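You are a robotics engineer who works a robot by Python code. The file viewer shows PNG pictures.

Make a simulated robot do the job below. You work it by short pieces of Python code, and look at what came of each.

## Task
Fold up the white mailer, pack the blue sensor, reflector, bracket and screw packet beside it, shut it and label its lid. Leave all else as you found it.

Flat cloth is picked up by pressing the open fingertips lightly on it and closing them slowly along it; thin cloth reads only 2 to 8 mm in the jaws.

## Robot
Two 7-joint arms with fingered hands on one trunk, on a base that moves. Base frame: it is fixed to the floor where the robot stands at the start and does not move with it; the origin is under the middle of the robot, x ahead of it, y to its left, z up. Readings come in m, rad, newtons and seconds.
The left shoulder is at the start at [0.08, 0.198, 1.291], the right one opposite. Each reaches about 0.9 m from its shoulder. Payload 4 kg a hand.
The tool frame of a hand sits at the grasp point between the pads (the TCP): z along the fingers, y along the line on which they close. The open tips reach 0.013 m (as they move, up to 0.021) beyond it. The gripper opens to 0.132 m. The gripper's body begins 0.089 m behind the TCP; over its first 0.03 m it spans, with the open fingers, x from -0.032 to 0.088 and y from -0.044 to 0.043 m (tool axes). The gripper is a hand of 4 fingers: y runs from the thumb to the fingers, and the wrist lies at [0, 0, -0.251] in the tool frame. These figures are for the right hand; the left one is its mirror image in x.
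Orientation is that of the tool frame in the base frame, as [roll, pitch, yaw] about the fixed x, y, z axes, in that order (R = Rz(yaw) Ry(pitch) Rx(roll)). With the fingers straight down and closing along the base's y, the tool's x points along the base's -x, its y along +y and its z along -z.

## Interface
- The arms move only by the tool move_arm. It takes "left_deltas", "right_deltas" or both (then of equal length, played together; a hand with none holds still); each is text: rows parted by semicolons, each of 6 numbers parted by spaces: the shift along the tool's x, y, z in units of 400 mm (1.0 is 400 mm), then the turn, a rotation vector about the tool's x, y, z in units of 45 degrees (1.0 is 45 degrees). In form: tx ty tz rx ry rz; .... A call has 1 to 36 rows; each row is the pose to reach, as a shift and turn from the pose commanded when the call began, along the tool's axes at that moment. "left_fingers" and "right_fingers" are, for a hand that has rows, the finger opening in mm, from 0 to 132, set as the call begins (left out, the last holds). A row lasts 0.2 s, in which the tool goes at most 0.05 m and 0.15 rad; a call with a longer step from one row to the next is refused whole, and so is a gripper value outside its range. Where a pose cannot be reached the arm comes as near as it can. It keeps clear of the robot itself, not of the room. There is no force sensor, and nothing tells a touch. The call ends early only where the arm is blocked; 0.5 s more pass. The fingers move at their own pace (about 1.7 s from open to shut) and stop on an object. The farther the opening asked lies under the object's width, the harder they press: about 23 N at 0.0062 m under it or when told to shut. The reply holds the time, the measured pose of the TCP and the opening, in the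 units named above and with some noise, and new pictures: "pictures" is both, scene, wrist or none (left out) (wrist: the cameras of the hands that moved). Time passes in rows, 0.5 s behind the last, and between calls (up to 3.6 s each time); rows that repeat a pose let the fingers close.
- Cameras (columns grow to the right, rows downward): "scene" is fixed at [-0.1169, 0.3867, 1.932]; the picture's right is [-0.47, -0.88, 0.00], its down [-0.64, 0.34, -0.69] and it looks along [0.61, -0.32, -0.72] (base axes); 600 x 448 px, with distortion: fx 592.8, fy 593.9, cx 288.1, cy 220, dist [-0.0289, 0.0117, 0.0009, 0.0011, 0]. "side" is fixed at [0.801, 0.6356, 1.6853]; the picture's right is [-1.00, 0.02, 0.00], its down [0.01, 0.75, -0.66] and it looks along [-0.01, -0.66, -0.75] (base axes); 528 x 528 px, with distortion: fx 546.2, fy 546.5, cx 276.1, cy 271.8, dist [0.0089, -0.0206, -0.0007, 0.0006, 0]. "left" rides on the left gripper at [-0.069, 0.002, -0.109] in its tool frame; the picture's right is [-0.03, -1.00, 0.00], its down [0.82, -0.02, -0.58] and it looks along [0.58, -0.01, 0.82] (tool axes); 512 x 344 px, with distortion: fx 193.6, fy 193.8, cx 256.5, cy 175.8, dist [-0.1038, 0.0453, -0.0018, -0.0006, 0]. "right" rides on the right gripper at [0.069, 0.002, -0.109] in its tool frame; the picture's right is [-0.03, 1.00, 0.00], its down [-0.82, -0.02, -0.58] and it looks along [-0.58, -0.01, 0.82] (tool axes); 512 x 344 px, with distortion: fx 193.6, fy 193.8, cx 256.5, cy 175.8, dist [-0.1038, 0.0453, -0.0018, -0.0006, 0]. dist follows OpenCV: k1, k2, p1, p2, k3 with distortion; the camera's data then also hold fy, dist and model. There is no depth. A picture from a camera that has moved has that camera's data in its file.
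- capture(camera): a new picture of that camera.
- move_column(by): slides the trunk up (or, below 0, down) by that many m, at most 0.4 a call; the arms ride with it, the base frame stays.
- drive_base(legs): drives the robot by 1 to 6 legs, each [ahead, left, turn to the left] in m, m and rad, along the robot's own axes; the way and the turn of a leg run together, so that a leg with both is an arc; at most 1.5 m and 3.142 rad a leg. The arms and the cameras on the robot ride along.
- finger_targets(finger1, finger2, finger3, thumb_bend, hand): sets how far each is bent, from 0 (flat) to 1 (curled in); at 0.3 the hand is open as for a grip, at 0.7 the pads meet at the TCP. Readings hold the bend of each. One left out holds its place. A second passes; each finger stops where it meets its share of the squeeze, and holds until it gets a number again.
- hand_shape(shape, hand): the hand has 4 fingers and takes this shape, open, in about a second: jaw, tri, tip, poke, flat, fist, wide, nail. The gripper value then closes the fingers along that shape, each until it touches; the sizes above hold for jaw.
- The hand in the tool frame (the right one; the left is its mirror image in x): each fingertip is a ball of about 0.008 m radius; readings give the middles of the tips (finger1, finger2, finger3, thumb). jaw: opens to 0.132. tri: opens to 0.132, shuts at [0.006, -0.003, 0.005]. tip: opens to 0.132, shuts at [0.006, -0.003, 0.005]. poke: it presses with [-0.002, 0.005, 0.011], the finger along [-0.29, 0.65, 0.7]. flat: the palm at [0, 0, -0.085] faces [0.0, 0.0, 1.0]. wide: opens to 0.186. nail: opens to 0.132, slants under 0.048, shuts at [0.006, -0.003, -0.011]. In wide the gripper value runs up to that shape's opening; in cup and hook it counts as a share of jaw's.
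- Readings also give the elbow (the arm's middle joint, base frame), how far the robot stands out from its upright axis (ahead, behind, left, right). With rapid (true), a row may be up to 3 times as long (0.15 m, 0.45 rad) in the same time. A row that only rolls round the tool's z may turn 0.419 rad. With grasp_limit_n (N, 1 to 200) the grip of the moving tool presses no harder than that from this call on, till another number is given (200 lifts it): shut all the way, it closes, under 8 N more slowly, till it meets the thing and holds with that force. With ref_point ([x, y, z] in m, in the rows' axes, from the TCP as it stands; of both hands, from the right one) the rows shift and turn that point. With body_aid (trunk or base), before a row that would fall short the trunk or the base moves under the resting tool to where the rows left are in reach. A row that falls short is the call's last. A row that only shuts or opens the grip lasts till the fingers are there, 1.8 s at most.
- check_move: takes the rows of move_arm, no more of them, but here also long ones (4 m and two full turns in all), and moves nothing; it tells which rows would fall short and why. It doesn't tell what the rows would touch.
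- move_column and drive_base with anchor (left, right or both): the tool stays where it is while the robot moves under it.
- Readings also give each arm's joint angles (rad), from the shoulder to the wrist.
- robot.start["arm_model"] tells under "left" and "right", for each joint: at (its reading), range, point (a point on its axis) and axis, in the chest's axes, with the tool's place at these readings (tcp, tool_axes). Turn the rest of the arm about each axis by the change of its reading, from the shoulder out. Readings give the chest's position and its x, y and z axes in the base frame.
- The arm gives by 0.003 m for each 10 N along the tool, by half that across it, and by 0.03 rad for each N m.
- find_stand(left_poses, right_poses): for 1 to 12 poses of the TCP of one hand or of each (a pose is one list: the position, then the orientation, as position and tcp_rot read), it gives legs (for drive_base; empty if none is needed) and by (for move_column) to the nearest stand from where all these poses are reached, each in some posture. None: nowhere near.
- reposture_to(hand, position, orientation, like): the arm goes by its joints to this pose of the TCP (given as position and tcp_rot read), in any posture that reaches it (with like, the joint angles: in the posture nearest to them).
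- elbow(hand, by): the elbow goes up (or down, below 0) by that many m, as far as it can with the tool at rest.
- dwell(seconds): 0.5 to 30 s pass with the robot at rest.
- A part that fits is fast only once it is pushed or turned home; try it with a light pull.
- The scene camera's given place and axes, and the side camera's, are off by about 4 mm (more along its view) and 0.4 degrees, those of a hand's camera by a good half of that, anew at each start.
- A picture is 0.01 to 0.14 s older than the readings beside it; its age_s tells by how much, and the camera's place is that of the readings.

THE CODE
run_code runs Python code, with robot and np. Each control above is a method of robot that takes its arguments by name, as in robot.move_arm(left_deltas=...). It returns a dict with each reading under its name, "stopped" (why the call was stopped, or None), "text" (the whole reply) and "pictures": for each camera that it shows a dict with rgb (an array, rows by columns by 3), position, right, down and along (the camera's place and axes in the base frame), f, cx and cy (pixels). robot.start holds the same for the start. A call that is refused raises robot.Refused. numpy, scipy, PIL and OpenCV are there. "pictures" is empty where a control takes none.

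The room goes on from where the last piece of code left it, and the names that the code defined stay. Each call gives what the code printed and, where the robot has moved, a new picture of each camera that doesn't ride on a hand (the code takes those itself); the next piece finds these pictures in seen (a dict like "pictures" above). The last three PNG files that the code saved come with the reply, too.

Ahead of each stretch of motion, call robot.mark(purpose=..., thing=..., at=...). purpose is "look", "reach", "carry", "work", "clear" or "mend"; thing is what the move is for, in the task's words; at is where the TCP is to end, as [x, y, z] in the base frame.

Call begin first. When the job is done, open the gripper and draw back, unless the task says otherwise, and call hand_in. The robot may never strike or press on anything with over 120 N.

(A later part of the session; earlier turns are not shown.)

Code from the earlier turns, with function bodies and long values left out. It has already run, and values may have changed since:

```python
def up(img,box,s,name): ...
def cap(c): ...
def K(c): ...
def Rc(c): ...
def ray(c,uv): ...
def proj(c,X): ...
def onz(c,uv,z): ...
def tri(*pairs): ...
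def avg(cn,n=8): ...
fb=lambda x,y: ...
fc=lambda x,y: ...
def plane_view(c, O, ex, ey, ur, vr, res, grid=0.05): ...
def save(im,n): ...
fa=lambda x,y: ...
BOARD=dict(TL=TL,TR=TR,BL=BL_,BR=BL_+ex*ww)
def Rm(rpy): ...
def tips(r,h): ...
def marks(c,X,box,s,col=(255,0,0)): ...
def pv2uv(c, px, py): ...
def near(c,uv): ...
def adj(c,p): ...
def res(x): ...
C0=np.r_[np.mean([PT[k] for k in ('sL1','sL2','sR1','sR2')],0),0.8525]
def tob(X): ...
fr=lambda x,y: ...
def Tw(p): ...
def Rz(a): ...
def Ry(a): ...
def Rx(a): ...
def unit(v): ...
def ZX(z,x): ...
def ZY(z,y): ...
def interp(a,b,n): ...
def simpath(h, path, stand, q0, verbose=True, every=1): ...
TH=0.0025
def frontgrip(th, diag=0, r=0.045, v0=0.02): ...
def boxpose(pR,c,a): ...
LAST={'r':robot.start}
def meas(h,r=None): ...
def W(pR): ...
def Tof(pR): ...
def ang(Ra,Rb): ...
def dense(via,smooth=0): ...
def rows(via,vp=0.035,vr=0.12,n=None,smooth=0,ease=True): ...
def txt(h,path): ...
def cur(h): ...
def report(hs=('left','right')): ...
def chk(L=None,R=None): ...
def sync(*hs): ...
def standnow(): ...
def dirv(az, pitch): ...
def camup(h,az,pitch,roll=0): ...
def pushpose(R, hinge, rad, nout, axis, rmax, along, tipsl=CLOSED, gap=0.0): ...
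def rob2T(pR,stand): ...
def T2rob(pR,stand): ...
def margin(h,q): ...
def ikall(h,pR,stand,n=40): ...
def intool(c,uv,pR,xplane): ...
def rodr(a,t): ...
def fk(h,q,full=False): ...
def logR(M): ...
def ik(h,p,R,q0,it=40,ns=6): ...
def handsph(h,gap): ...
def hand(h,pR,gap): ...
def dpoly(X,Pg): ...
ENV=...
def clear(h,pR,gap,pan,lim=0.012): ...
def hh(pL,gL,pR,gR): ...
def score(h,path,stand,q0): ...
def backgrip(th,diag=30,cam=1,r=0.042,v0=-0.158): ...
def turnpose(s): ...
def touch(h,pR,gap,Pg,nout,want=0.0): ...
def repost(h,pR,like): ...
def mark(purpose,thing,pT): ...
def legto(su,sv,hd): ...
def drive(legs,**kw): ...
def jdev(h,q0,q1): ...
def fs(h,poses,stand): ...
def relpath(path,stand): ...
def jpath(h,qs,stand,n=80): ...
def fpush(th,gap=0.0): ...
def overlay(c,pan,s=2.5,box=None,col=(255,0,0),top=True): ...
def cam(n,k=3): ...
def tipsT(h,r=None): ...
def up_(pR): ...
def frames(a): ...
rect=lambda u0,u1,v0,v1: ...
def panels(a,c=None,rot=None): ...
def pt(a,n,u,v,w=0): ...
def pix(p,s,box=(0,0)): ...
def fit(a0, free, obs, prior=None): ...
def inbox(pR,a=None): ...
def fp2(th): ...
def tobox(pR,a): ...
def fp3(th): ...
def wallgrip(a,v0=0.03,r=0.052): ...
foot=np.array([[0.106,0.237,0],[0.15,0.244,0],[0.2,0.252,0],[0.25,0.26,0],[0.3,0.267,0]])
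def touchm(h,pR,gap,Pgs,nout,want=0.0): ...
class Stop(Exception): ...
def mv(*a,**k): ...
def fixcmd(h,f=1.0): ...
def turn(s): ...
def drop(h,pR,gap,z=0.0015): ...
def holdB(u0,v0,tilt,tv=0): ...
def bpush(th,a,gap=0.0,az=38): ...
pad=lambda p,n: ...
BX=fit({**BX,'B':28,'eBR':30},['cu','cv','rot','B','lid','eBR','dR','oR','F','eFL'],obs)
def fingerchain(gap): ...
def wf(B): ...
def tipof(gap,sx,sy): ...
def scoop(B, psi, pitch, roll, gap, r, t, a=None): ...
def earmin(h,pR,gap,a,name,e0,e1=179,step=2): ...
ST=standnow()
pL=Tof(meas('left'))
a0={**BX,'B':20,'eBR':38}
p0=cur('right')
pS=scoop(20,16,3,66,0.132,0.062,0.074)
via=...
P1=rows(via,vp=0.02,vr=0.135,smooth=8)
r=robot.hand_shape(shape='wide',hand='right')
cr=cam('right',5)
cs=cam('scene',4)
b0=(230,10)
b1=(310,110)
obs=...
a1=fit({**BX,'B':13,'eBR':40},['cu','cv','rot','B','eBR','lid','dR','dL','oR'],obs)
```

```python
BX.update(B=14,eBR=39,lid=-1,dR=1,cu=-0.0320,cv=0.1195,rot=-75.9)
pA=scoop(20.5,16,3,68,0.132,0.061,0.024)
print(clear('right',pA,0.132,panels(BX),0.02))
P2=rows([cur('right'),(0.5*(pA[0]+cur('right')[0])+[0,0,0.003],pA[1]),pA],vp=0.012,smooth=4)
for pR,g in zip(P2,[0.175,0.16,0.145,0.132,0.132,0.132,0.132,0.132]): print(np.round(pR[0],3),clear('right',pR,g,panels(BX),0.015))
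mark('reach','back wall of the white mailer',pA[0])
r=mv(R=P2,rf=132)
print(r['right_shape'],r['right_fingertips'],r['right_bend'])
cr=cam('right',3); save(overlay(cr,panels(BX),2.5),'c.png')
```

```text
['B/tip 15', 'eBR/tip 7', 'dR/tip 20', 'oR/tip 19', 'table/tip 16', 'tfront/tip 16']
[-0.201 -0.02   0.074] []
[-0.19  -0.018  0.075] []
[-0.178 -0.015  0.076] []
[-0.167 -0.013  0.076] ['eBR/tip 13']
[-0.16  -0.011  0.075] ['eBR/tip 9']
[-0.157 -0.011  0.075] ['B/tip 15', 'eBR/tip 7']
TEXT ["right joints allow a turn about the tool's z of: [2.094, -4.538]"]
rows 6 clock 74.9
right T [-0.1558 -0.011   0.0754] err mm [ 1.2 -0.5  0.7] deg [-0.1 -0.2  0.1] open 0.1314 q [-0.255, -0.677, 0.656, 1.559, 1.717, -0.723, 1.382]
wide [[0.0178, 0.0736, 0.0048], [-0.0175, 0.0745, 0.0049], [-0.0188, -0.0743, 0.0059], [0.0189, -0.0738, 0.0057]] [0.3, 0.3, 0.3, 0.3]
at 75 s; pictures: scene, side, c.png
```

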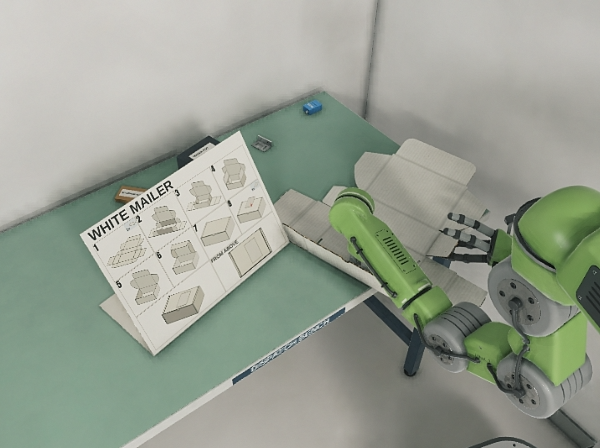

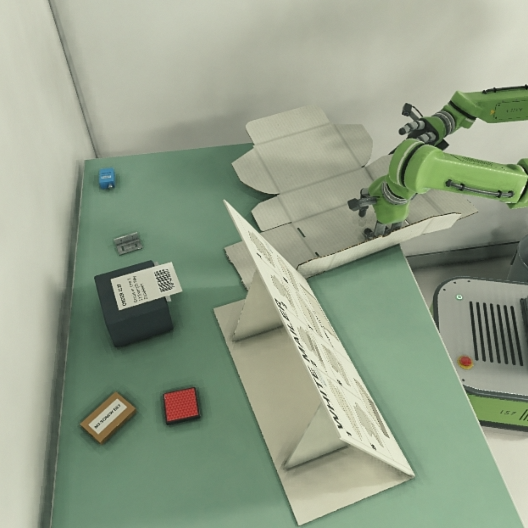

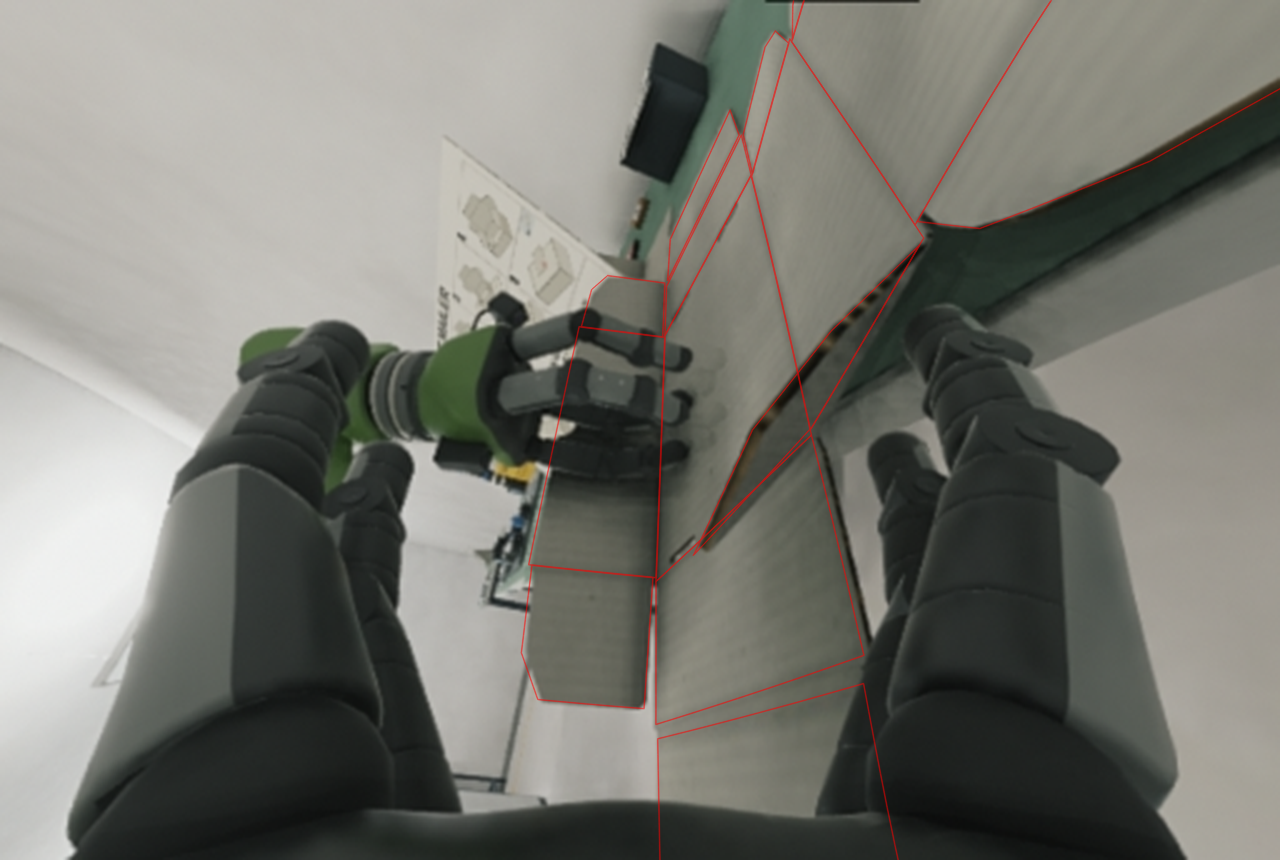

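```python
BX.update(cu=-0.0312,cv=0.1182,rot=-76.1)
tab=[(23,16,3,68,0.061,0.008),(29,16,3,65,0.060,-0.003),(38,17,3,57,0.059,-0.012),(50,21,4,44,0.058,-0.019),(63,30,6,29,0.057,-0.024),(74,46,8,16,0.056,-0.027),(81,62,10,6,0.056,-0.028),(84,75,10,0,0.056,-0.028)]
via=[cur('right')]+[scoop(B,psi,pit,rol,0.132,r,t) for B,psi,pit,rol,r,t in tab]
P3=rows(via,vp=0.008,vr=0.075,smooth=5)
def wallang(pR,gap,a,B0=10):
    X,r,k=hand('right',pR,gap)
    for B in np.arange(B0,110,0.5):
        Pg=panels({**a,'B':B})['B']; F=frames({**a,'B':B})['B']; n=F[0][:,2]
        sel=(dpoly(X,Pg)<r+TH/2+0.03)&(k<=1)&((X-pR[0])@pR[1][:,1]>0)
        d=dpoly(X[sel],Pg)-r[sel]-TH/2; side=(X[sel]-Pg[0])@n
        if not ((d<-0.0003)|((side>0)&(d<0.03)&(np.abs(np.abs(side)-dpoly(X[sel],Pg))<1e-6))).any(): return B
B=14
for i,pR in enumerate(P3):
    B=wallang(pR,0.132,BX,B); a={**BX,'B':B}
    print(i,B,np.round(pR[0],3),clear('right',pR,0.132,panels(a),0.012))
qR=np.array(LAST['r']['right_joint angles']); simpath('right',P3,ST,qR,every=5); print(robot.check_move(right_deltas=txt('right',[W(x) for x in P3[:36]]))['text'][:300])
```

```text
0 14.0 [-0.153 -0.01   0.075] ['B/tip 11', 'eBR/tip 4']
1 14.0 [-0.146 -0.007  0.077] ['B/tip 3', 'eBR/tip -2', 'table/tip 11', 'tfront/tip 11']
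2 25.0 [-0.14  -0.003  0.079] ['B/tip -0', 'eBR/tip -0', 'table/tip 11', 'tfront/tip 11']
3 30.0 [-0.134  0.002  0.08 ] ['B/tip 0', 'lid/tip 12', 'eBR/tip 0', 'table/tip 6', 'tfront/tip 6']
4 39.0 [-0.131  0.009  0.081] ['B/tip -0', 'eBR/tip -0', 'table/tip 4', 'tfront/tip 4']
5 43.5 [-0.131  0.015  0.081] ['B/tip -0', 'eBR/tip 0', 'table/tip 4', 'tfront/tip 4']
6 46.0 [-0.132  0.02   0.08 ] ['B/tip -0', 'eBR/tip 1', 'table/tip 5', 'tfront/tip 5']
7 48.5 [-0.133  0.025  0.079] ['B/tip -0', 'eBR/dist 1', 'table/tip 6', 'tfront/tip 6']
8 51.0 [-0.135  0.029  0.077] ['B/tip -0', 'eBR/dist 2', 'table/tip 7', 'tfront/tip 7']
9 52.5 [-0.137  0.032  0.075] ['B/tip -0', 'lid/dist 11', 'eBR/dist 2', 'dR/fing 11', 'table/tip 7', 'tfront/tip 8']
10 55.5 [-0.14   0.034  0.073] ['B/tip 0', 'lid/dist 12', 'eBR/dist 4', 'dR/fing 12', 'table/tip 8', 'tfront/tip 8']
11 58.5 [-0.142  0.036  0.07 ] ['B/tip -0', 'eBR/dist 5', 'dR/fing 12', 'table/tip 9', 'tfront/dist 9']
12 61.5 [-0.145  0.038  0.068] ['B/tip -0', 'eBR/dist 6', 'dR/cam 11', 'table/tip 9', 'tfront/dist 10']
13 64.0 [-0.148  0.038  0.066] ['B/tip -0', 'eBR/dist 8', 'dR/cam 7', 'table/tip 10', 'tfront/dist 11']
14 66.0 [-0.15   0.037  0.063] ['B/tip 0', 'eBR/dist 9', 'dR/cam 5', 'table/tip 10', 'tfront/dist 11']
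15 68.0 [-0.153  0.036  0.061] ['B/tip 0', 'eBR/dist 11', 'dR/cam 4', 'table/tip 10', 'tfront/dist 12']
16 70.0 [-0.156  0.034  0.059] ['B/tip -0', 'dR/cam 5', 'table/tip 11']
17 72.5 [-0.159  0.033  0.056] ['B/tip -0', 'dR/cam 8', 'table/tip 11']
18 74.5 [-0.161  0.031  0.054] ['B/tip -0', 'table/tip 12']
19 75.5 [-0.163  0.028  0.052] ['B/tip -0', 'table/tip 12']
20 77.0 [-0.164  0.024  0.05 ] ['B/tip -0']
21 78.5 [-0.166  0.021  0.048] ['B/tip -0']
22 80.5 [-0.167  0.017  0.045] ['B/tip 0']
23 81.5 [-0.168  0.013  0.043] ['B/tip -0']
24 82.5 [-0.168  0.009  0.041] ['B/tip 0']
25 83.0 [-0.168  0.005  0.04 ] ['B/tip -0']
26 83.5 [-0.168  0.002  0.038] ['B/tip -0']
27 84.0 [-0.168  0.001  0.038] ['B/tip -0']
0 [-0.153 -0.01   0.075] e0.0000 [-0.27 -0.64  0.62  1.57  1.69 -0.71  1.41] elb [-0.67 -0.11  0.13] wr [-0.37 -0.14  0.09]
5 [-0.131  0.015  0.081] e0.0000 [-0.35 -0.51  0.51  1.6   1.58 -0.64  1.3 ] elb [-0.65 -0.12  0.12] wr [-0.35 -0.12  0.09]
10 [-0.14   0.034  0.073] e0.0000 [-0.32 -0.44  0.44  1.61  1.62 -0.85  1.03] elb [-0.64 -0.11  0.11] wr [-0.33 -0.12  0.09]
15 [-0.153  0.036  0.061] e0.0000 [-0.2  -0.33  0.43  1.52  1.77 -1.27  0.86] elb [-0.61 -0.11  0.11] wr [-0.31 -0.16  0.09]
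20 [-0.164  0.024  0.05 ] e0.0000 [-0.1  -0.15  0.43  1.31  1.95 -1.75  0.77] elb [-0.55 -0.13  0.12] wr [-0.26 -0.21  0.09]
25 [-0.168  0.005  0.04 ] e0.0000 [-0.06  0.13  0.39  0.98  2.17 -2.22  0.7 ] elb [-0.48 -0.15  0.14] wr [-0.19 -0.24  0.08]
27 [-0.168  0.001  0.038] e0.0000 [-0.06  0.19  0.38  0.89  2.2  -2.3   0.69] elb [-0.46 -0.16  0.15] wr [-0.17 -0.25  0.08]
every row is in reach
right fingertips at the last pose, as now bent (base frame): [[0.576, -0.332, 0.908], [0.577, -0.338, 0.872], [0.431, -0.362, 0.872], [0.43, -0.356, 0.908]]
at 75 s; pictures: scene, side
```

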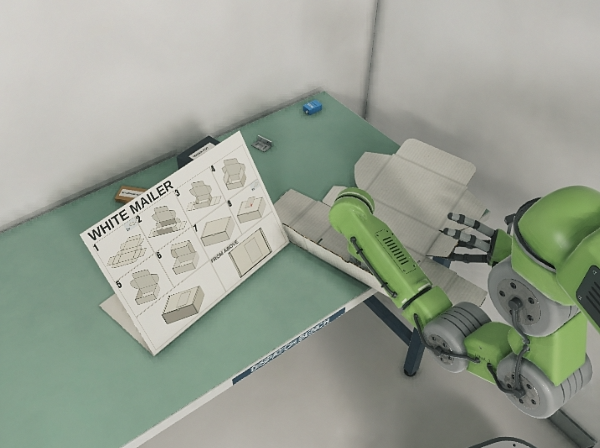

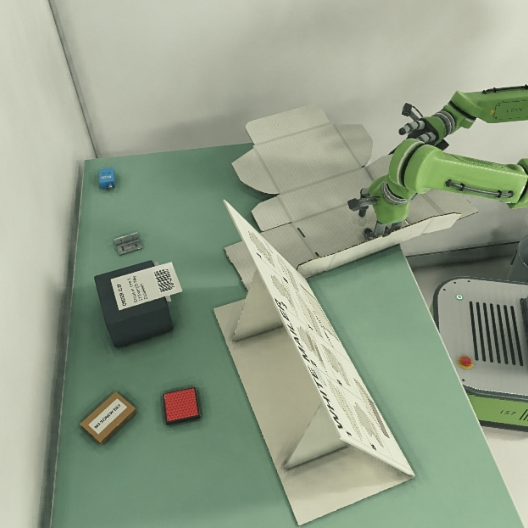

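```python
tab=[(24,16,3,70,0.062,0.009),(31,16,3,66,0.062,-0.002),(41,16,3,55,0.061,-0.011),(53,17,4,40,0.060,-0.017),(66,19,6,25,0.059,-0.021),(77,24,8,12,0.058,-0.024),(83,36,10,3,0.057,-0.026),(84,55,10,0,0.056,-0.028),(84,75,10,0,0.056,-0.028)]
via=[cur('right')]+[scoop(B,psi,pit,rol,0.132,r,t) for B,psi,pit,rol,r,t in tab]
P3=rows(via,vp=0.009,vr=0.085,smooth=5)
B=14
for i,pR in enumerate(P3):
    B=wallang(pR,0.132,BX,B); a={**BX,'B':B}
    print(i,B,np.round(pR[0],3),clear('right',pR,0.132,panels(a),0.012),hh(pL,0.026,pR,0.132))
mark('work','back wall of the white mailer',P3[-1][0])
r=mv(R=P3[:13]); report(['left'])
BX['B']=wallang(P3[12],0.132,BX,14)
cr=cam('right',3); cs=cam('scene',3); save(overlay(cr,panels(BX),2.5),'c.png'); save(overlay(cs,panels(BX),4,(260,60,560,340)),'b.png')
```

```text
0 14.0 [-0.153 -0.01   0.076] ['B/tip 11', 'eBR/tip 4'] fing-tip 104
1 14.0 [-0.145 -0.009  0.079] ['B/tip 3', 'eBR/tip -3'] fing-tip 99
2 27.5 [-0.138 -0.004  0.082] ['B/tip -0', 'eBR/tip -0', 'table/tip 12', 'tfront/tip 12'] fing-tip 92
3 35.5 [-0.133  0.003  0.084] ['B/tip -0', 'lid/tip 12', 'eBR/tip -0', 'table/tip 8', 'tfront/tip 8'] fing-tip 83
4 44.0 [-0.132  0.01   0.084] ['B/tip -0', 'eBR/tip -0', 'table/tip 7', 'tfront/tip 7'] fing-tip 76
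5 47.5 [-0.132  0.017  0.083] ['B/tip -0', 'eBR/tip 0', 'table/tip 7', 'tfront/tip 7'] fing-tip 69
6 49.0 [-0.133  0.023  0.081] ['B/tip -0', 'eBR/tip 1', 'table/tip 7', 'tfront/tip 7'] fing-tip 65
7 51.5 [-0.134  0.029  0.079] ['B/tip -0', 'lid/dist 12', 'eBR/dist 1', 'table/tip 8', 'tfront/tip 8'] fing-tip 62
8 54.0 [-0.135  0.034  0.076] ['B/tip -0', 'lid/dist 11', 'eBR/dist 1', 'dR/dist 12', 'table/tip 9', 'tfront/tip 9'] fing-tip 61
9 57.0 [-0.136  0.039  0.073] ['B/tip 0', 'lid/dist 11', 'eBR/dist 2', 'dR/dist 11', 'table/tip 10', 'tfront/tip 10'] fing-tip 61
10 61.0 [-0.138  0.044  0.07 ] ['B/tip 0', 'lid/dist 11', 'eBR/dist 3', 'dR/dist 12', 'table/tip 11', 'tfront/tip 11'] fing-tip 59
11 65.0 [-0.139  0.049  0.066] ['B/tip -0', 'lid/dist 11', 'eBR/dist 4', 'dR/fing 12', 'table/tip 12'] fing-tip 60
12 68.5 [-0.141  0.052  0.062] ['B/tip -0', 'lid/dist 11', 'eBR/fing 5', 'dR/fing 12'] fing-tip 63
13 72.0 [-0.144  0.054  0.058] ['B/tip -0', 'lid/dist 12', 'eBR/fing 6'] fing-tip 69
14 75.5 [-0.146  0.056  0.054] ['B/tip -0', 'eBR/fing 6'] fing-tip 75
15 78.0 [-0.149  0.055  0.05 ] ['B/tip -0', 'eBR/fing 8'] fing-tip 83
16 79.5 [-0.152  0.052  0.047] ['B/tip -0', 'eBR/fing 9'] fing-tip 81
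17 81.5 [-0.155  0.05   0.044] ['B/tip -0', 'eBR/fing 11'] fing-tip 79
18 82.5 [-0.158  0.046  0.042] ['B/tip -0'] fing-tip 78
19 82.5 [-0.16   0.041  0.041] ['B/tip -0'] fing-tip 78
20 83.0 [-0.162  0.036  0.04 ] ['B/tip 0'] fing-tip 77
21 83.5 [-0.164  0.03   0.039] ['B/tip -0'] fing-tip 77
22 84.0 [-0.165  0.025  0.038] ['B/tip 0'] fing-tip 76
23 84.0 [-0.166  0.019  0.038] ['B/tip 0'] fing-tip 76
24 84.0 [-0.167  0.013  0.038] ['B/tip 0'] fing-tip 76
25 84.0 [-0.167  0.006  0.038] ['B/tip 0'] fing-tip 76
26 84.0 [-0.167  0.003  0.038] ['B/tip 0'] fing-tip 76
27 84.0 [-0.168  0.001  0.038] ['B/tip -0'] fing-tip 76
TEXT ["right joints allow a turn about the tool's z of: [2.967, -3.84]"]
rows 13 clock 77.9
right T [-0.1435  0.046   0.063 ] err mm [-2.2 -5.6  0.8] deg [-0.3  0.  -1.2] open 0.132 q [-0.456, -0.553, 0.548, 1.592, 1.435, -0.567, 0.773]
left T [-0.0689  0.1231  0.0221] err mm [2.4 0.4 6.9] deg [ 0.6 -0.4 -0.1] open 0.0268 q [0.295, -0.351, 1.171, 1.066, 2.786, 2.257, -2.143]
at 78 s; pictures: scene, side, c.png, b.png
```

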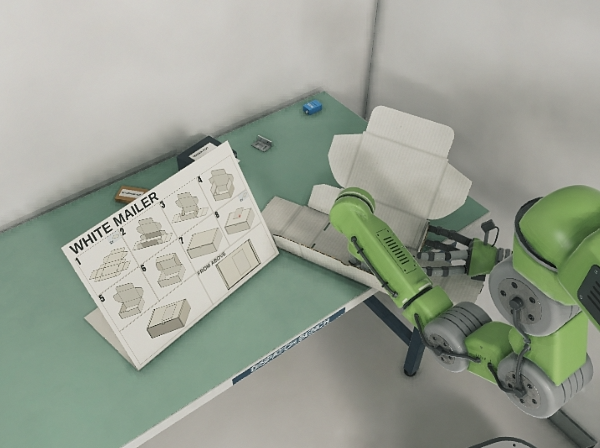

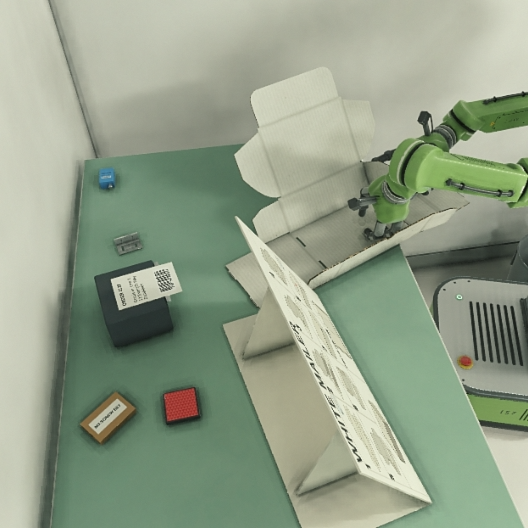

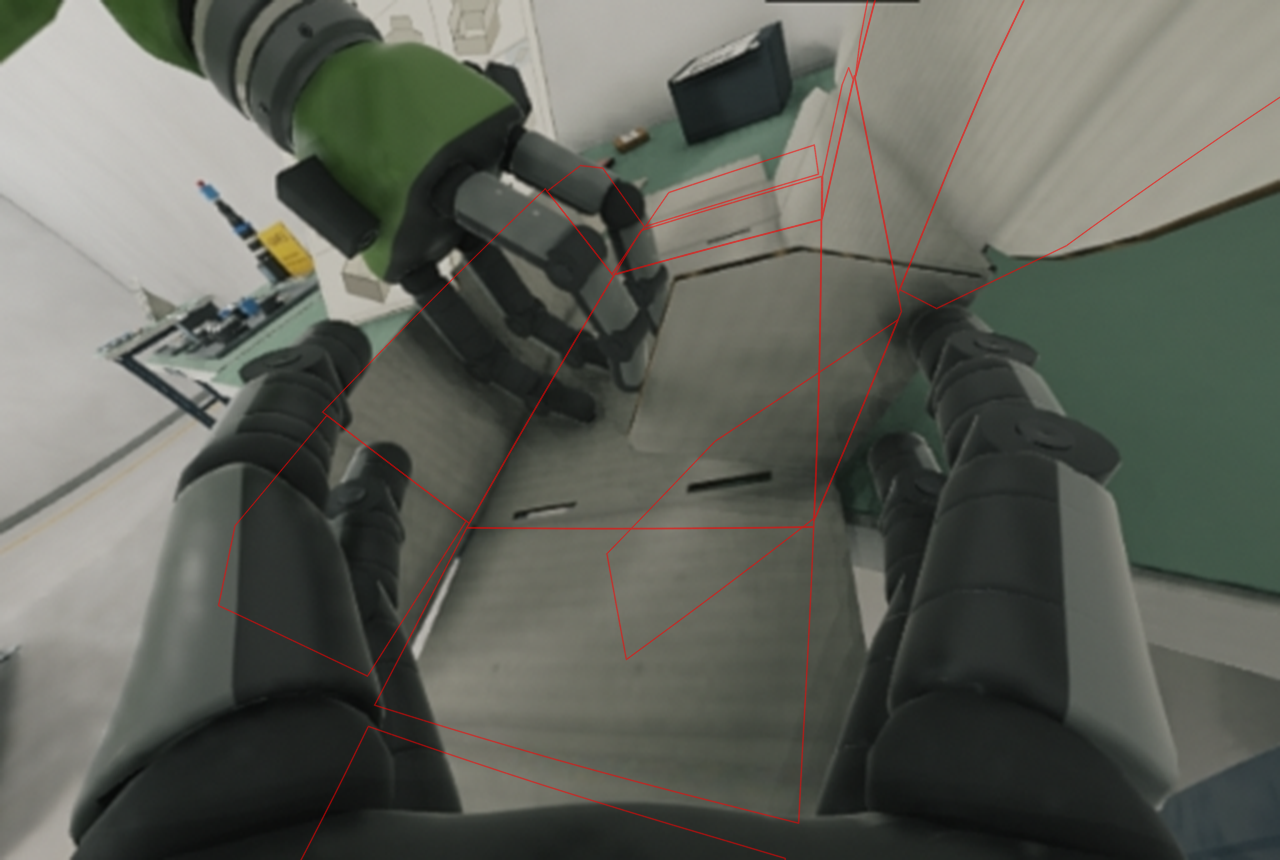

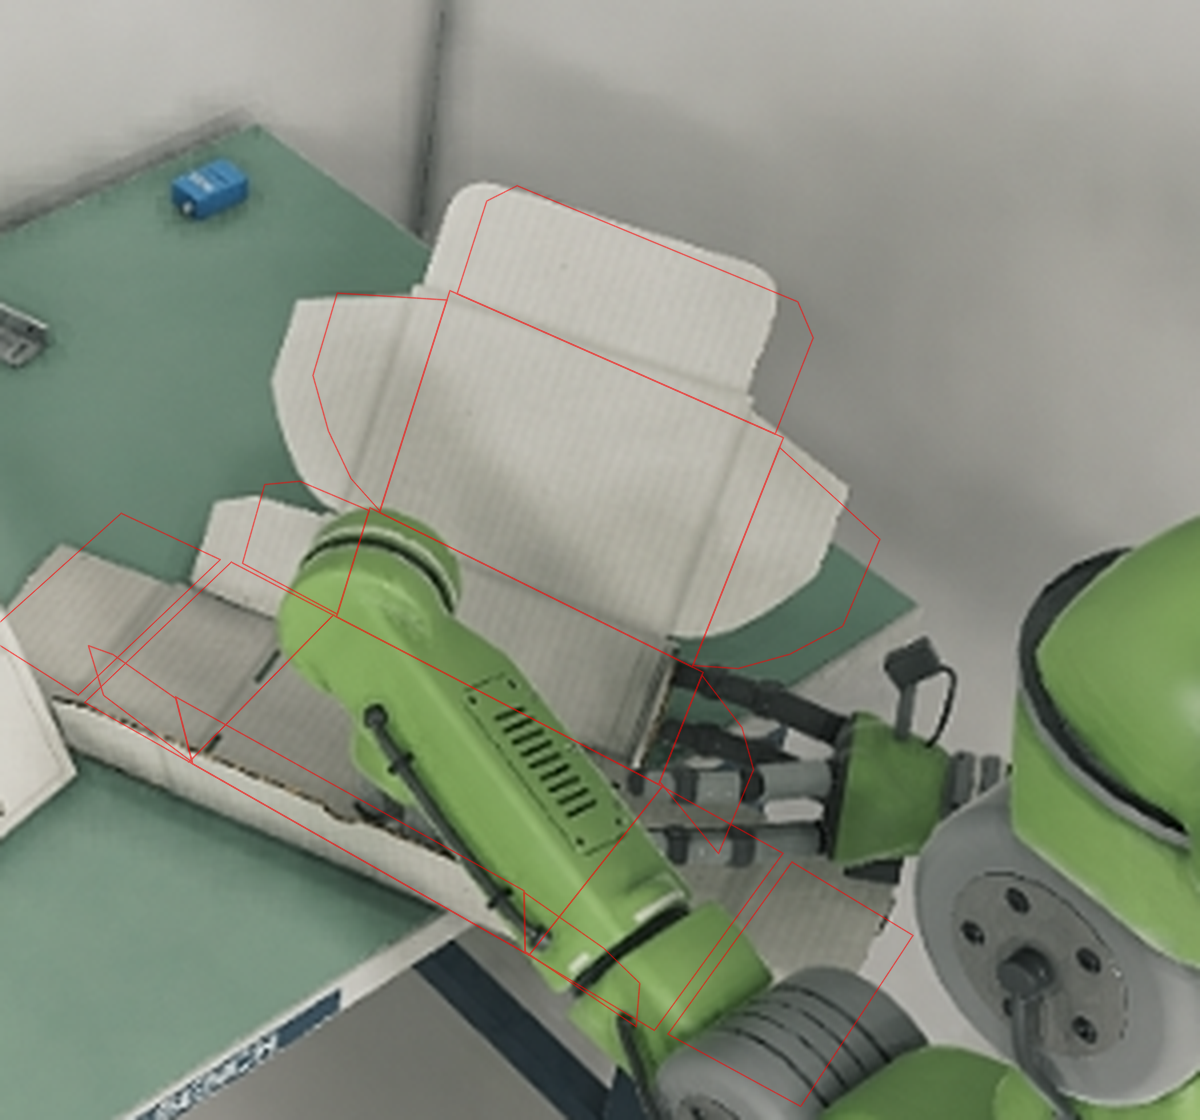

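```python
cs=cam('scene',5); cd=cam('side',5); cl=cam('left',3); cr=cam('right',4)
print(BOARD, foot)
pb={'board':ENV['board']}
save(overlay(cs,pb,4,(40,120,320,390)),'a.png'); save(overlay(cd,pb,3.5,(190,180,450,528)),'b.png'); save(overlay(cl,panels(BX),2.5),'c.png')
```

```text
{'TL': array([0.7276, 0.3831, 1.1137]), 'TR': array([ 0.8711, -0.0145,  1.1156]), 'BL': array([0.5857, 0.3296, 0.8554]), 'BR': array([ 0.7293, -0.068 ,  0.8573]), 'tcorner': array([ 1.2581, -0.4723,  0.8455])} [[0.106 0.237 0.   ]
 [0.15  0.244 0.   ]
 [0.2   0.252 0.   ]
 [0.25  0.26  0.   ]
 [0.3   0.267 0.   ]]
at 78 s; pictures: a.png, b.png, c.png
```

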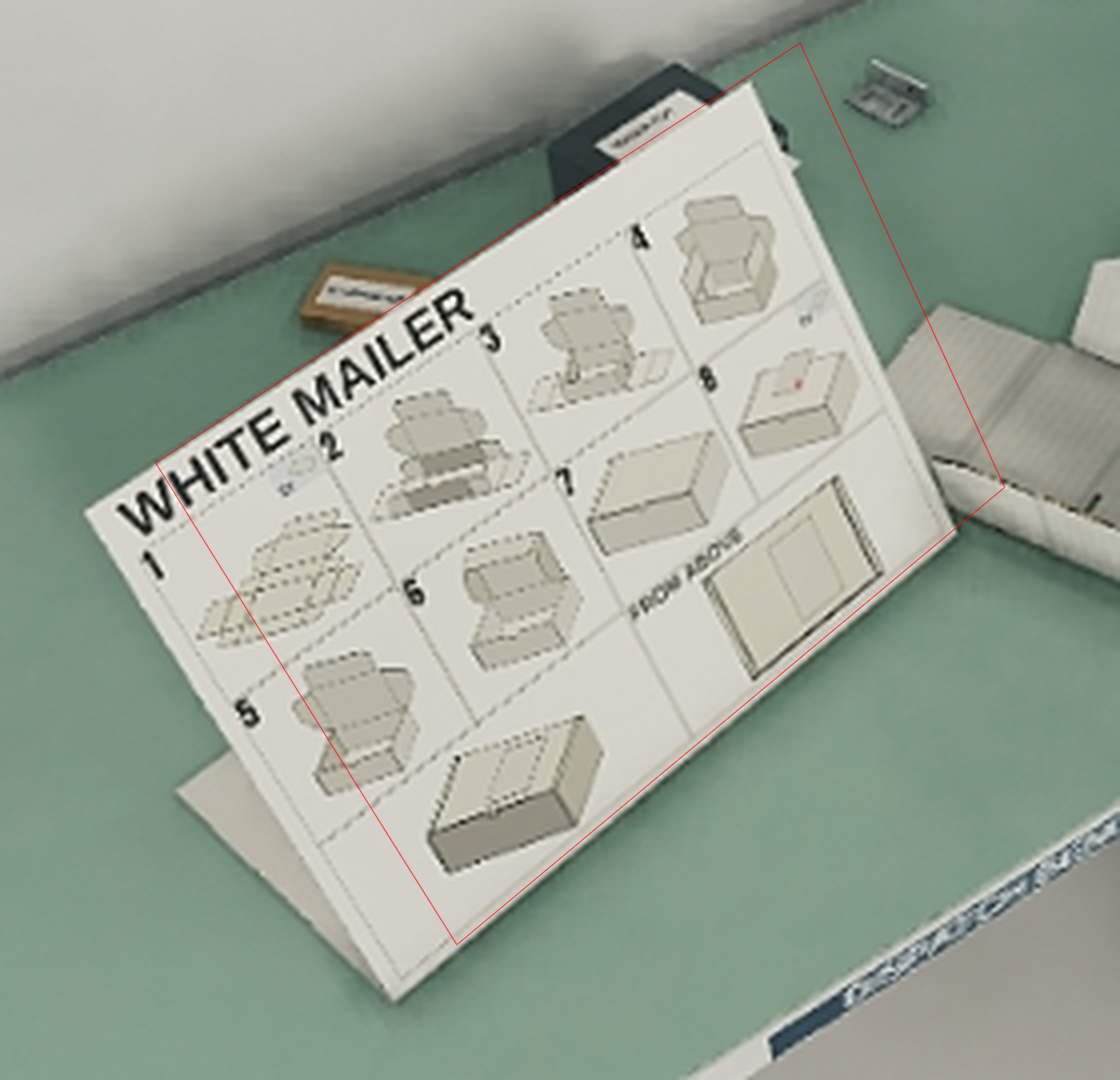

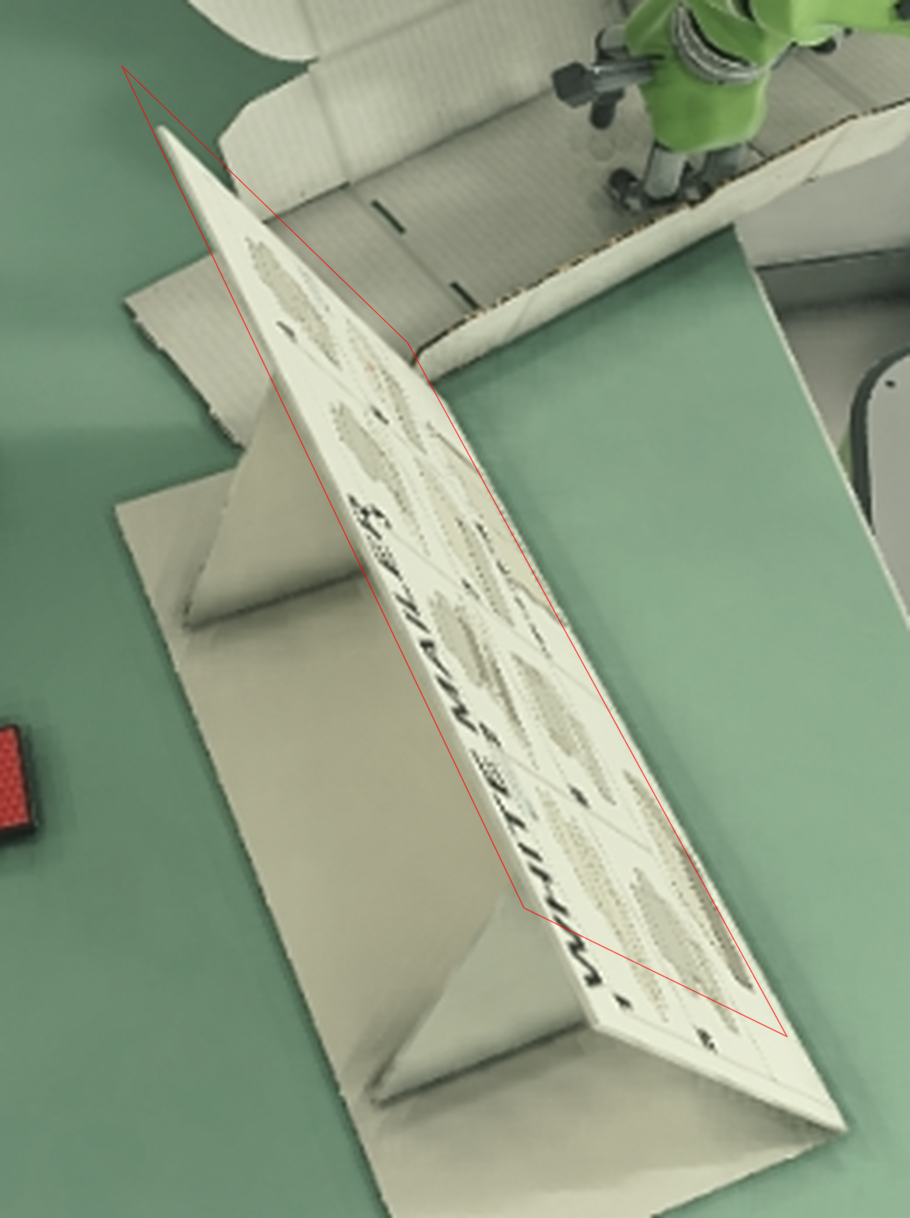

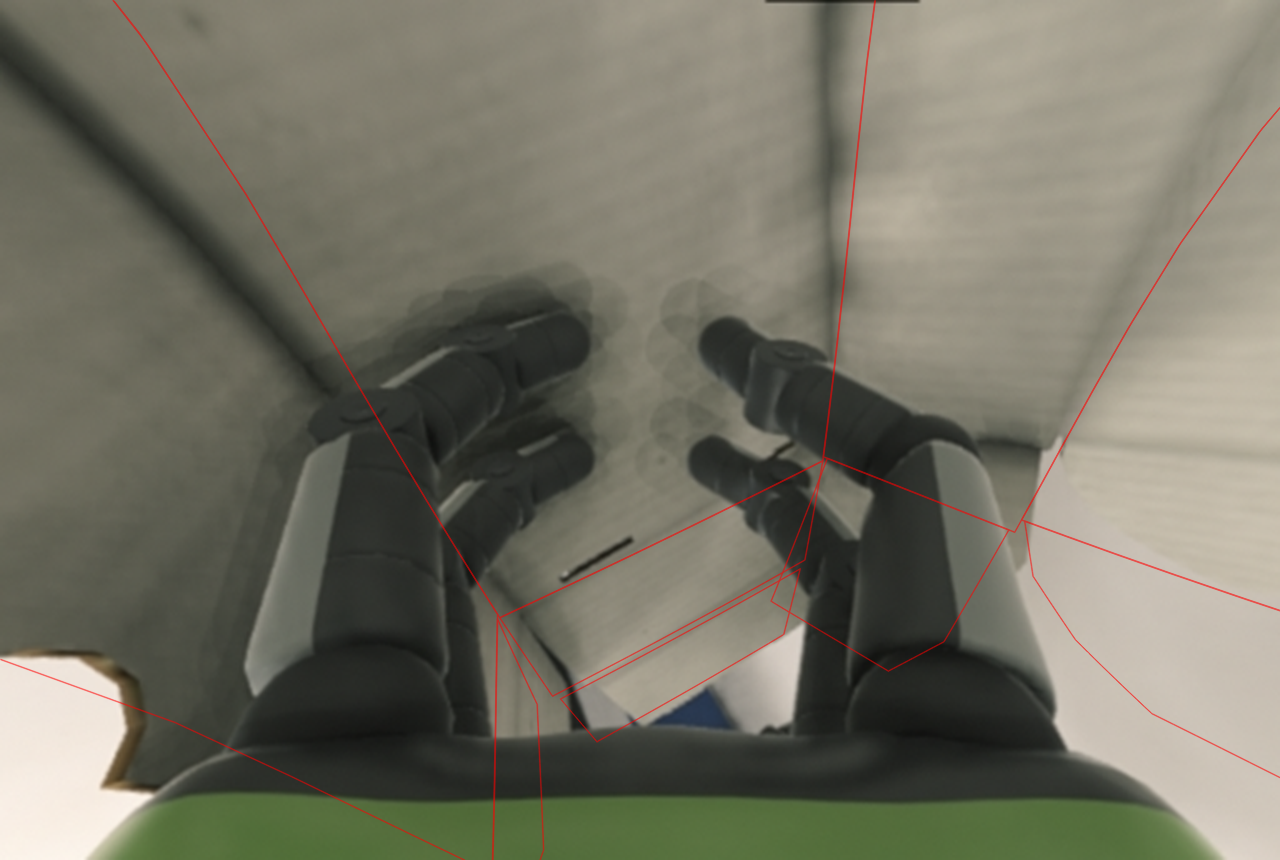

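```python
ba=(40,120); bb=(190,180)
NB={'TL':tri((cs,pix((85,513),4,ba)),(cd,pix((597,1027),3.5,bb))),'TR':tri((cs,pix((750,82),4,ba)),(cd,pix((161,127),3.5,bb))),'BL':tri((cs,pix((395,1000),4,ba)),(cd,pix((845,1128),3.5,bb)))}
NB={k:(v[0] if isinstance(v,tuple) else v) for k,v in NB.items()}
NB['BR']=onz(cs,pix((958,535),4,ba),0.8565)
for k in NB: print(k,np.round(tob(NB[k]),4),np.round(tob(NB[k])-tob(BOARD[k]),4))
b1=(260,60)
obs=[(cs,pix((413,287),4,b1),'lid',(0.304,0.108)),(cs,pix((750,403),4,b1),'lid',(0.304,-0.108)),(cs,pix((848,488),4,b1),'dR',(0.274,-0.178)),(cs,pix((297,300),4,b1),'dL',(0.274,0.178)),
(cs,pix((63,545),4,b1),'iL',(0.071,0.282)),(cs,pix((190,585),4,b1),'eBL',(0.0805,0.189)),(cs,pix((267,667),4,b1),'base',(0.0405,0.112)),(cs,pix((679,645),4,b1),'eBR',(0.154,-0.115)),(cs,pix((638,768),4,b1),'eBR',(0.138,-0.189)),
(cr,pix((730,481),2.5),'base',(0.0405,-0.112)),(cr,pix((545,511),2.5),'base',(-0.0405,-0.112)),(cr,pix((728,237),2.5),'base',(0.0405,0.112)),
(cr,pix((983,274),2.5),'eBR',(0.154,-0.115)),(cr,pix((803,248),2.5),'eBR',(0.151,-0.166)),(cr,pix((674,278),2.5),'eBR',(0.138,-0.189)),(cr,pix((630,440),2.5),'eBR',(0.0805,-0.189)),(cr,pix((986,246),2.5),'lid',(0.156,-0.108)),
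(cd,pix((388,217),3.5,bb),'base',(0.0405,0.112)),(cd,pix((125,300),3.5,bb),'iL',(0.071,0.282)),(cl,pix((597,559),2.5),'base',(-0.0405,-0.112)),
(cd,pix((415,358),3.5,bb),'eFL',(-0.138,0.189)),(cd,pix((600,265),3.5,bb),'F',(-0.156,0.1),(-0.156,-0.1)),(cd,pix((850,118),3.5,bb),'F',(-0.156,0.1),(-0.156,-0.1)),(cs,pix((250,768),4,b1),'F',(-0.156,0.1),(-0.156,-0.1))]
a1=fit({**BX,'B':55,'eBR':100,'cu':-0.01},['cu','cv','rot','dz','rx','ry','B','eBR','lid','dR','dL','F','eFL'],obs)
save(overlay(cr,panels(a1),2.5),'c.png'); save(overlay(cs,panels(a1),4,(240,60,540,340)),'b.png'); save(overlay(cd,panels(a1),3.5,(190,50,490,350)),'a.png')
print(np.round([tobox((x,np.eye(3)),a1)[0] for x in tipsT('right')],4)); print(np.round([tobox((x,np.eye(3)),a1)[0] for x in tipsT('left')],4))
```

```text
TL [0.1772 0.7212 0.2626] [-0.0108  0.0401  0.0014]
TR [0.2445 0.3053 0.2622] [-0.0113  0.0416 -0.0009]
BL [0.0292 0.6961 0.004 ] [-0.0096  0.0414  0.0011]
BR [0.0943 0.2824 0.004 ] [-0.0121  0.045  -0.0008]
{'cu': (-0.0251, 0.0007), 'cv': (0.1283, 0.0006), 'rot': (-67.9844, 0.2219), 'dz': (-0.0004, 0.0008), 'rx': (0.3088, 0.2435), 'ry': (2.2884, 0.6882), 'B': (59.9951, 0.9672), 'eBR': (83.3369, 1.2352), 'lid': (-5.1209, 3.1055), 'dR': (10.8204, 7.3363), 'dL': (-3.6256, 6.5164), 'F': (66.4507, 1.7357), 'eFL': (0.0879, 1.8219)} rms 2.17 max 14.21
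[[ 0.1072 -0.1225  0.0521]
 [ 0.0938 -0.1287  0.0193]
 [-0.0434 -0.1496  0.0724]
 [-0.0309 -0.1419  0.1065]]
[[-0.0224 -0.02    0.0085]
 [-0.0342 -0.0536  0.0087]
 [ 0.0027 -0.0657  0.027 ]
 [ 0.0142 -0.0318  0.0263]]
at 78 s; pictures: c.png, b.png, a.png
```

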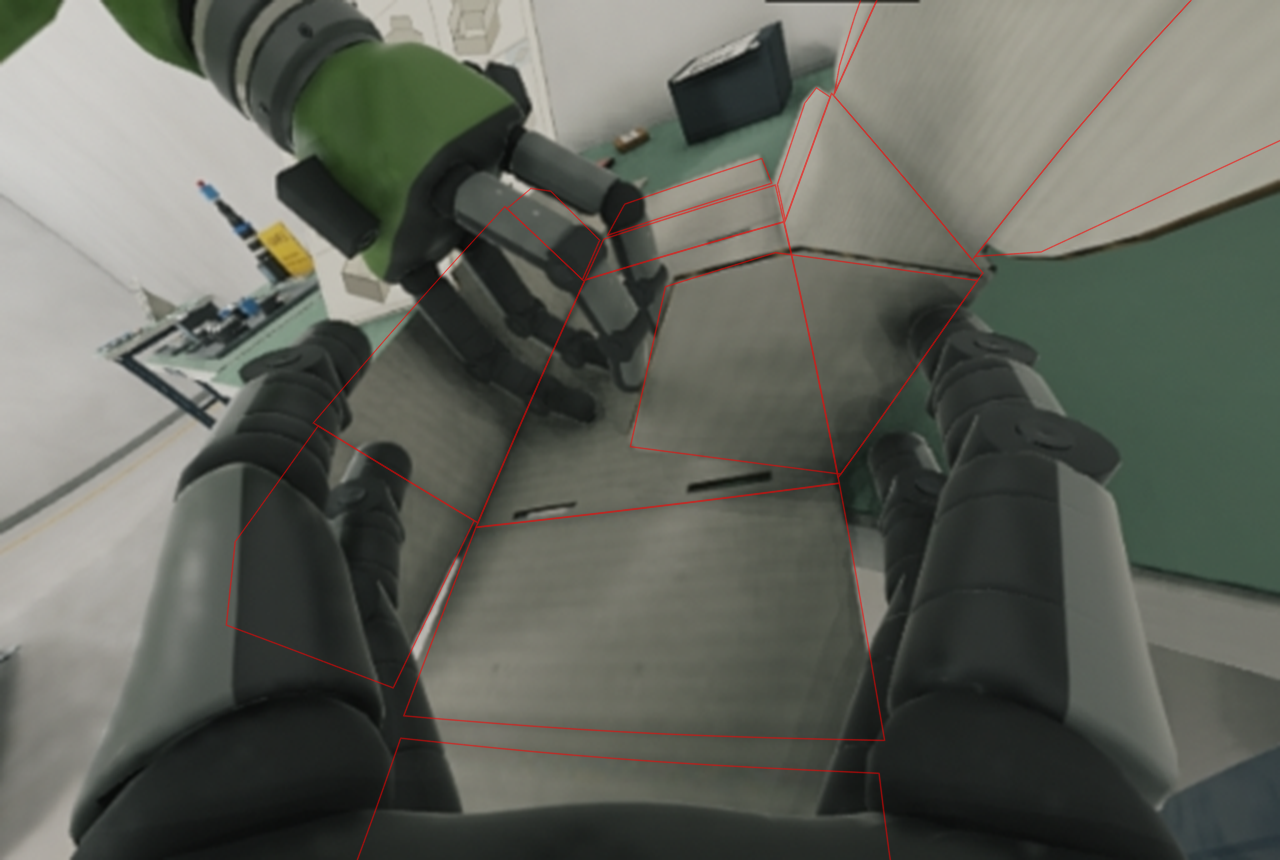

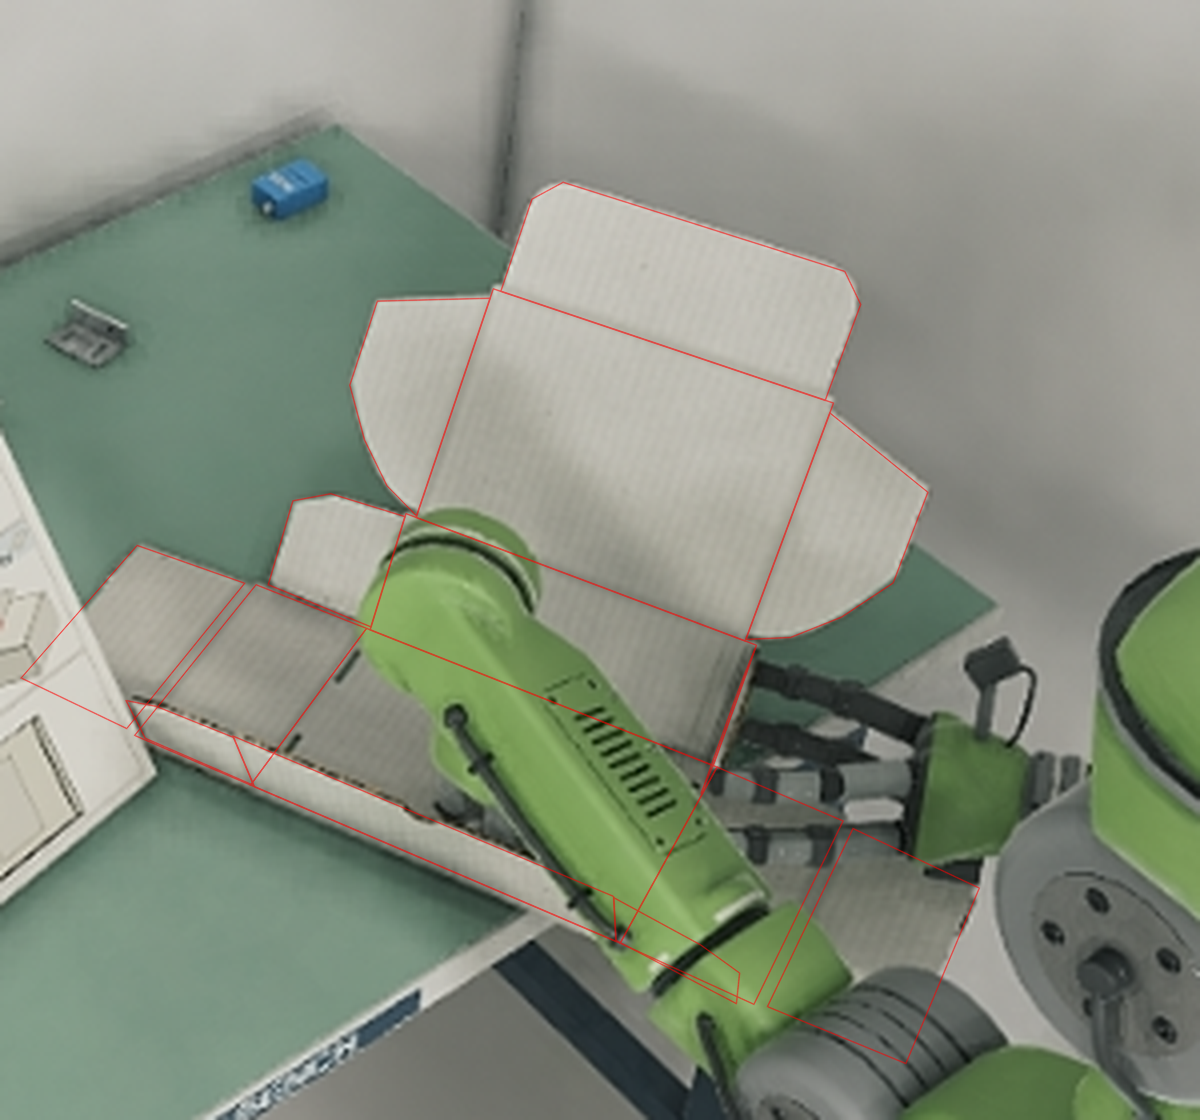

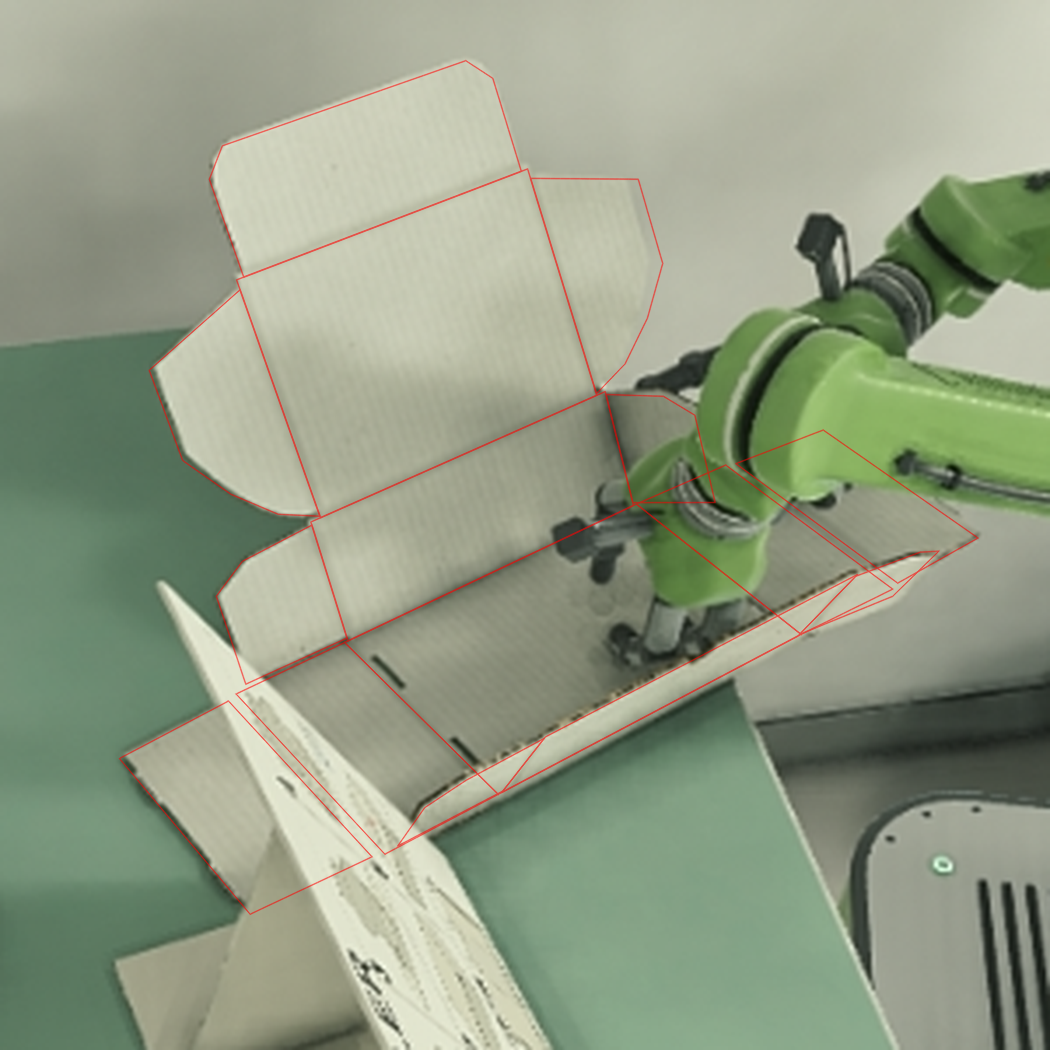

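```python
obs2=[o for o in obs if o[2]!='eFL']
a1=fit({**a1,'ry':0,'rx':0,'dz':0},['cu','cv','rot','B','eBR','lid','dR','dL','F'],obs2)
BX=dict(a1); BOARD0=ENV['board'].copy(); ENV['board']=np.array([tob(NB[k]) for k in('BL','BR','TR','TL')])
r=robot.capture(camera='right'); print(list(r.keys())[:40])
if 'right_position' in r: LAST['r']=r; report(); print(r['right_fingertips'])
def wcoord(X,a=None):
    a=a or BX; O,er,en,et=wf(a['B']); x=tobox((X,np.eye(3)),a)[0]-O; return np.round([x@er,x@en,x@et],4)
print([wcoord(x).tolist() for x in tipsT('right')])
```

```text
{'cu': (-0.0272, 0.0006), 'cv': (0.1281, 0.0006), 'rot': (-67.8962, 0.201), 'B': (57.429, 0.6148), 'eBR': (80.9929, 1.1137), 'lid': (-2.4195, 2.7922), 'dR': (12.3769, 6.4845), 'dL': (-5.914, 5.7031), 'F': (70.3382, 0.9826)} rms 2.35 max 15.88
['stopped', 'text', 'taken', 'pictures']
[[0.0601, 0.0027, 0.0057], [0.0253, -0.0037, 0.0119], [-0.0038, 0.1405, 0.0326], [0.0316, 0.1483, 0.0248]]
at 78 s; pictures: none, as the robot has not moved
```

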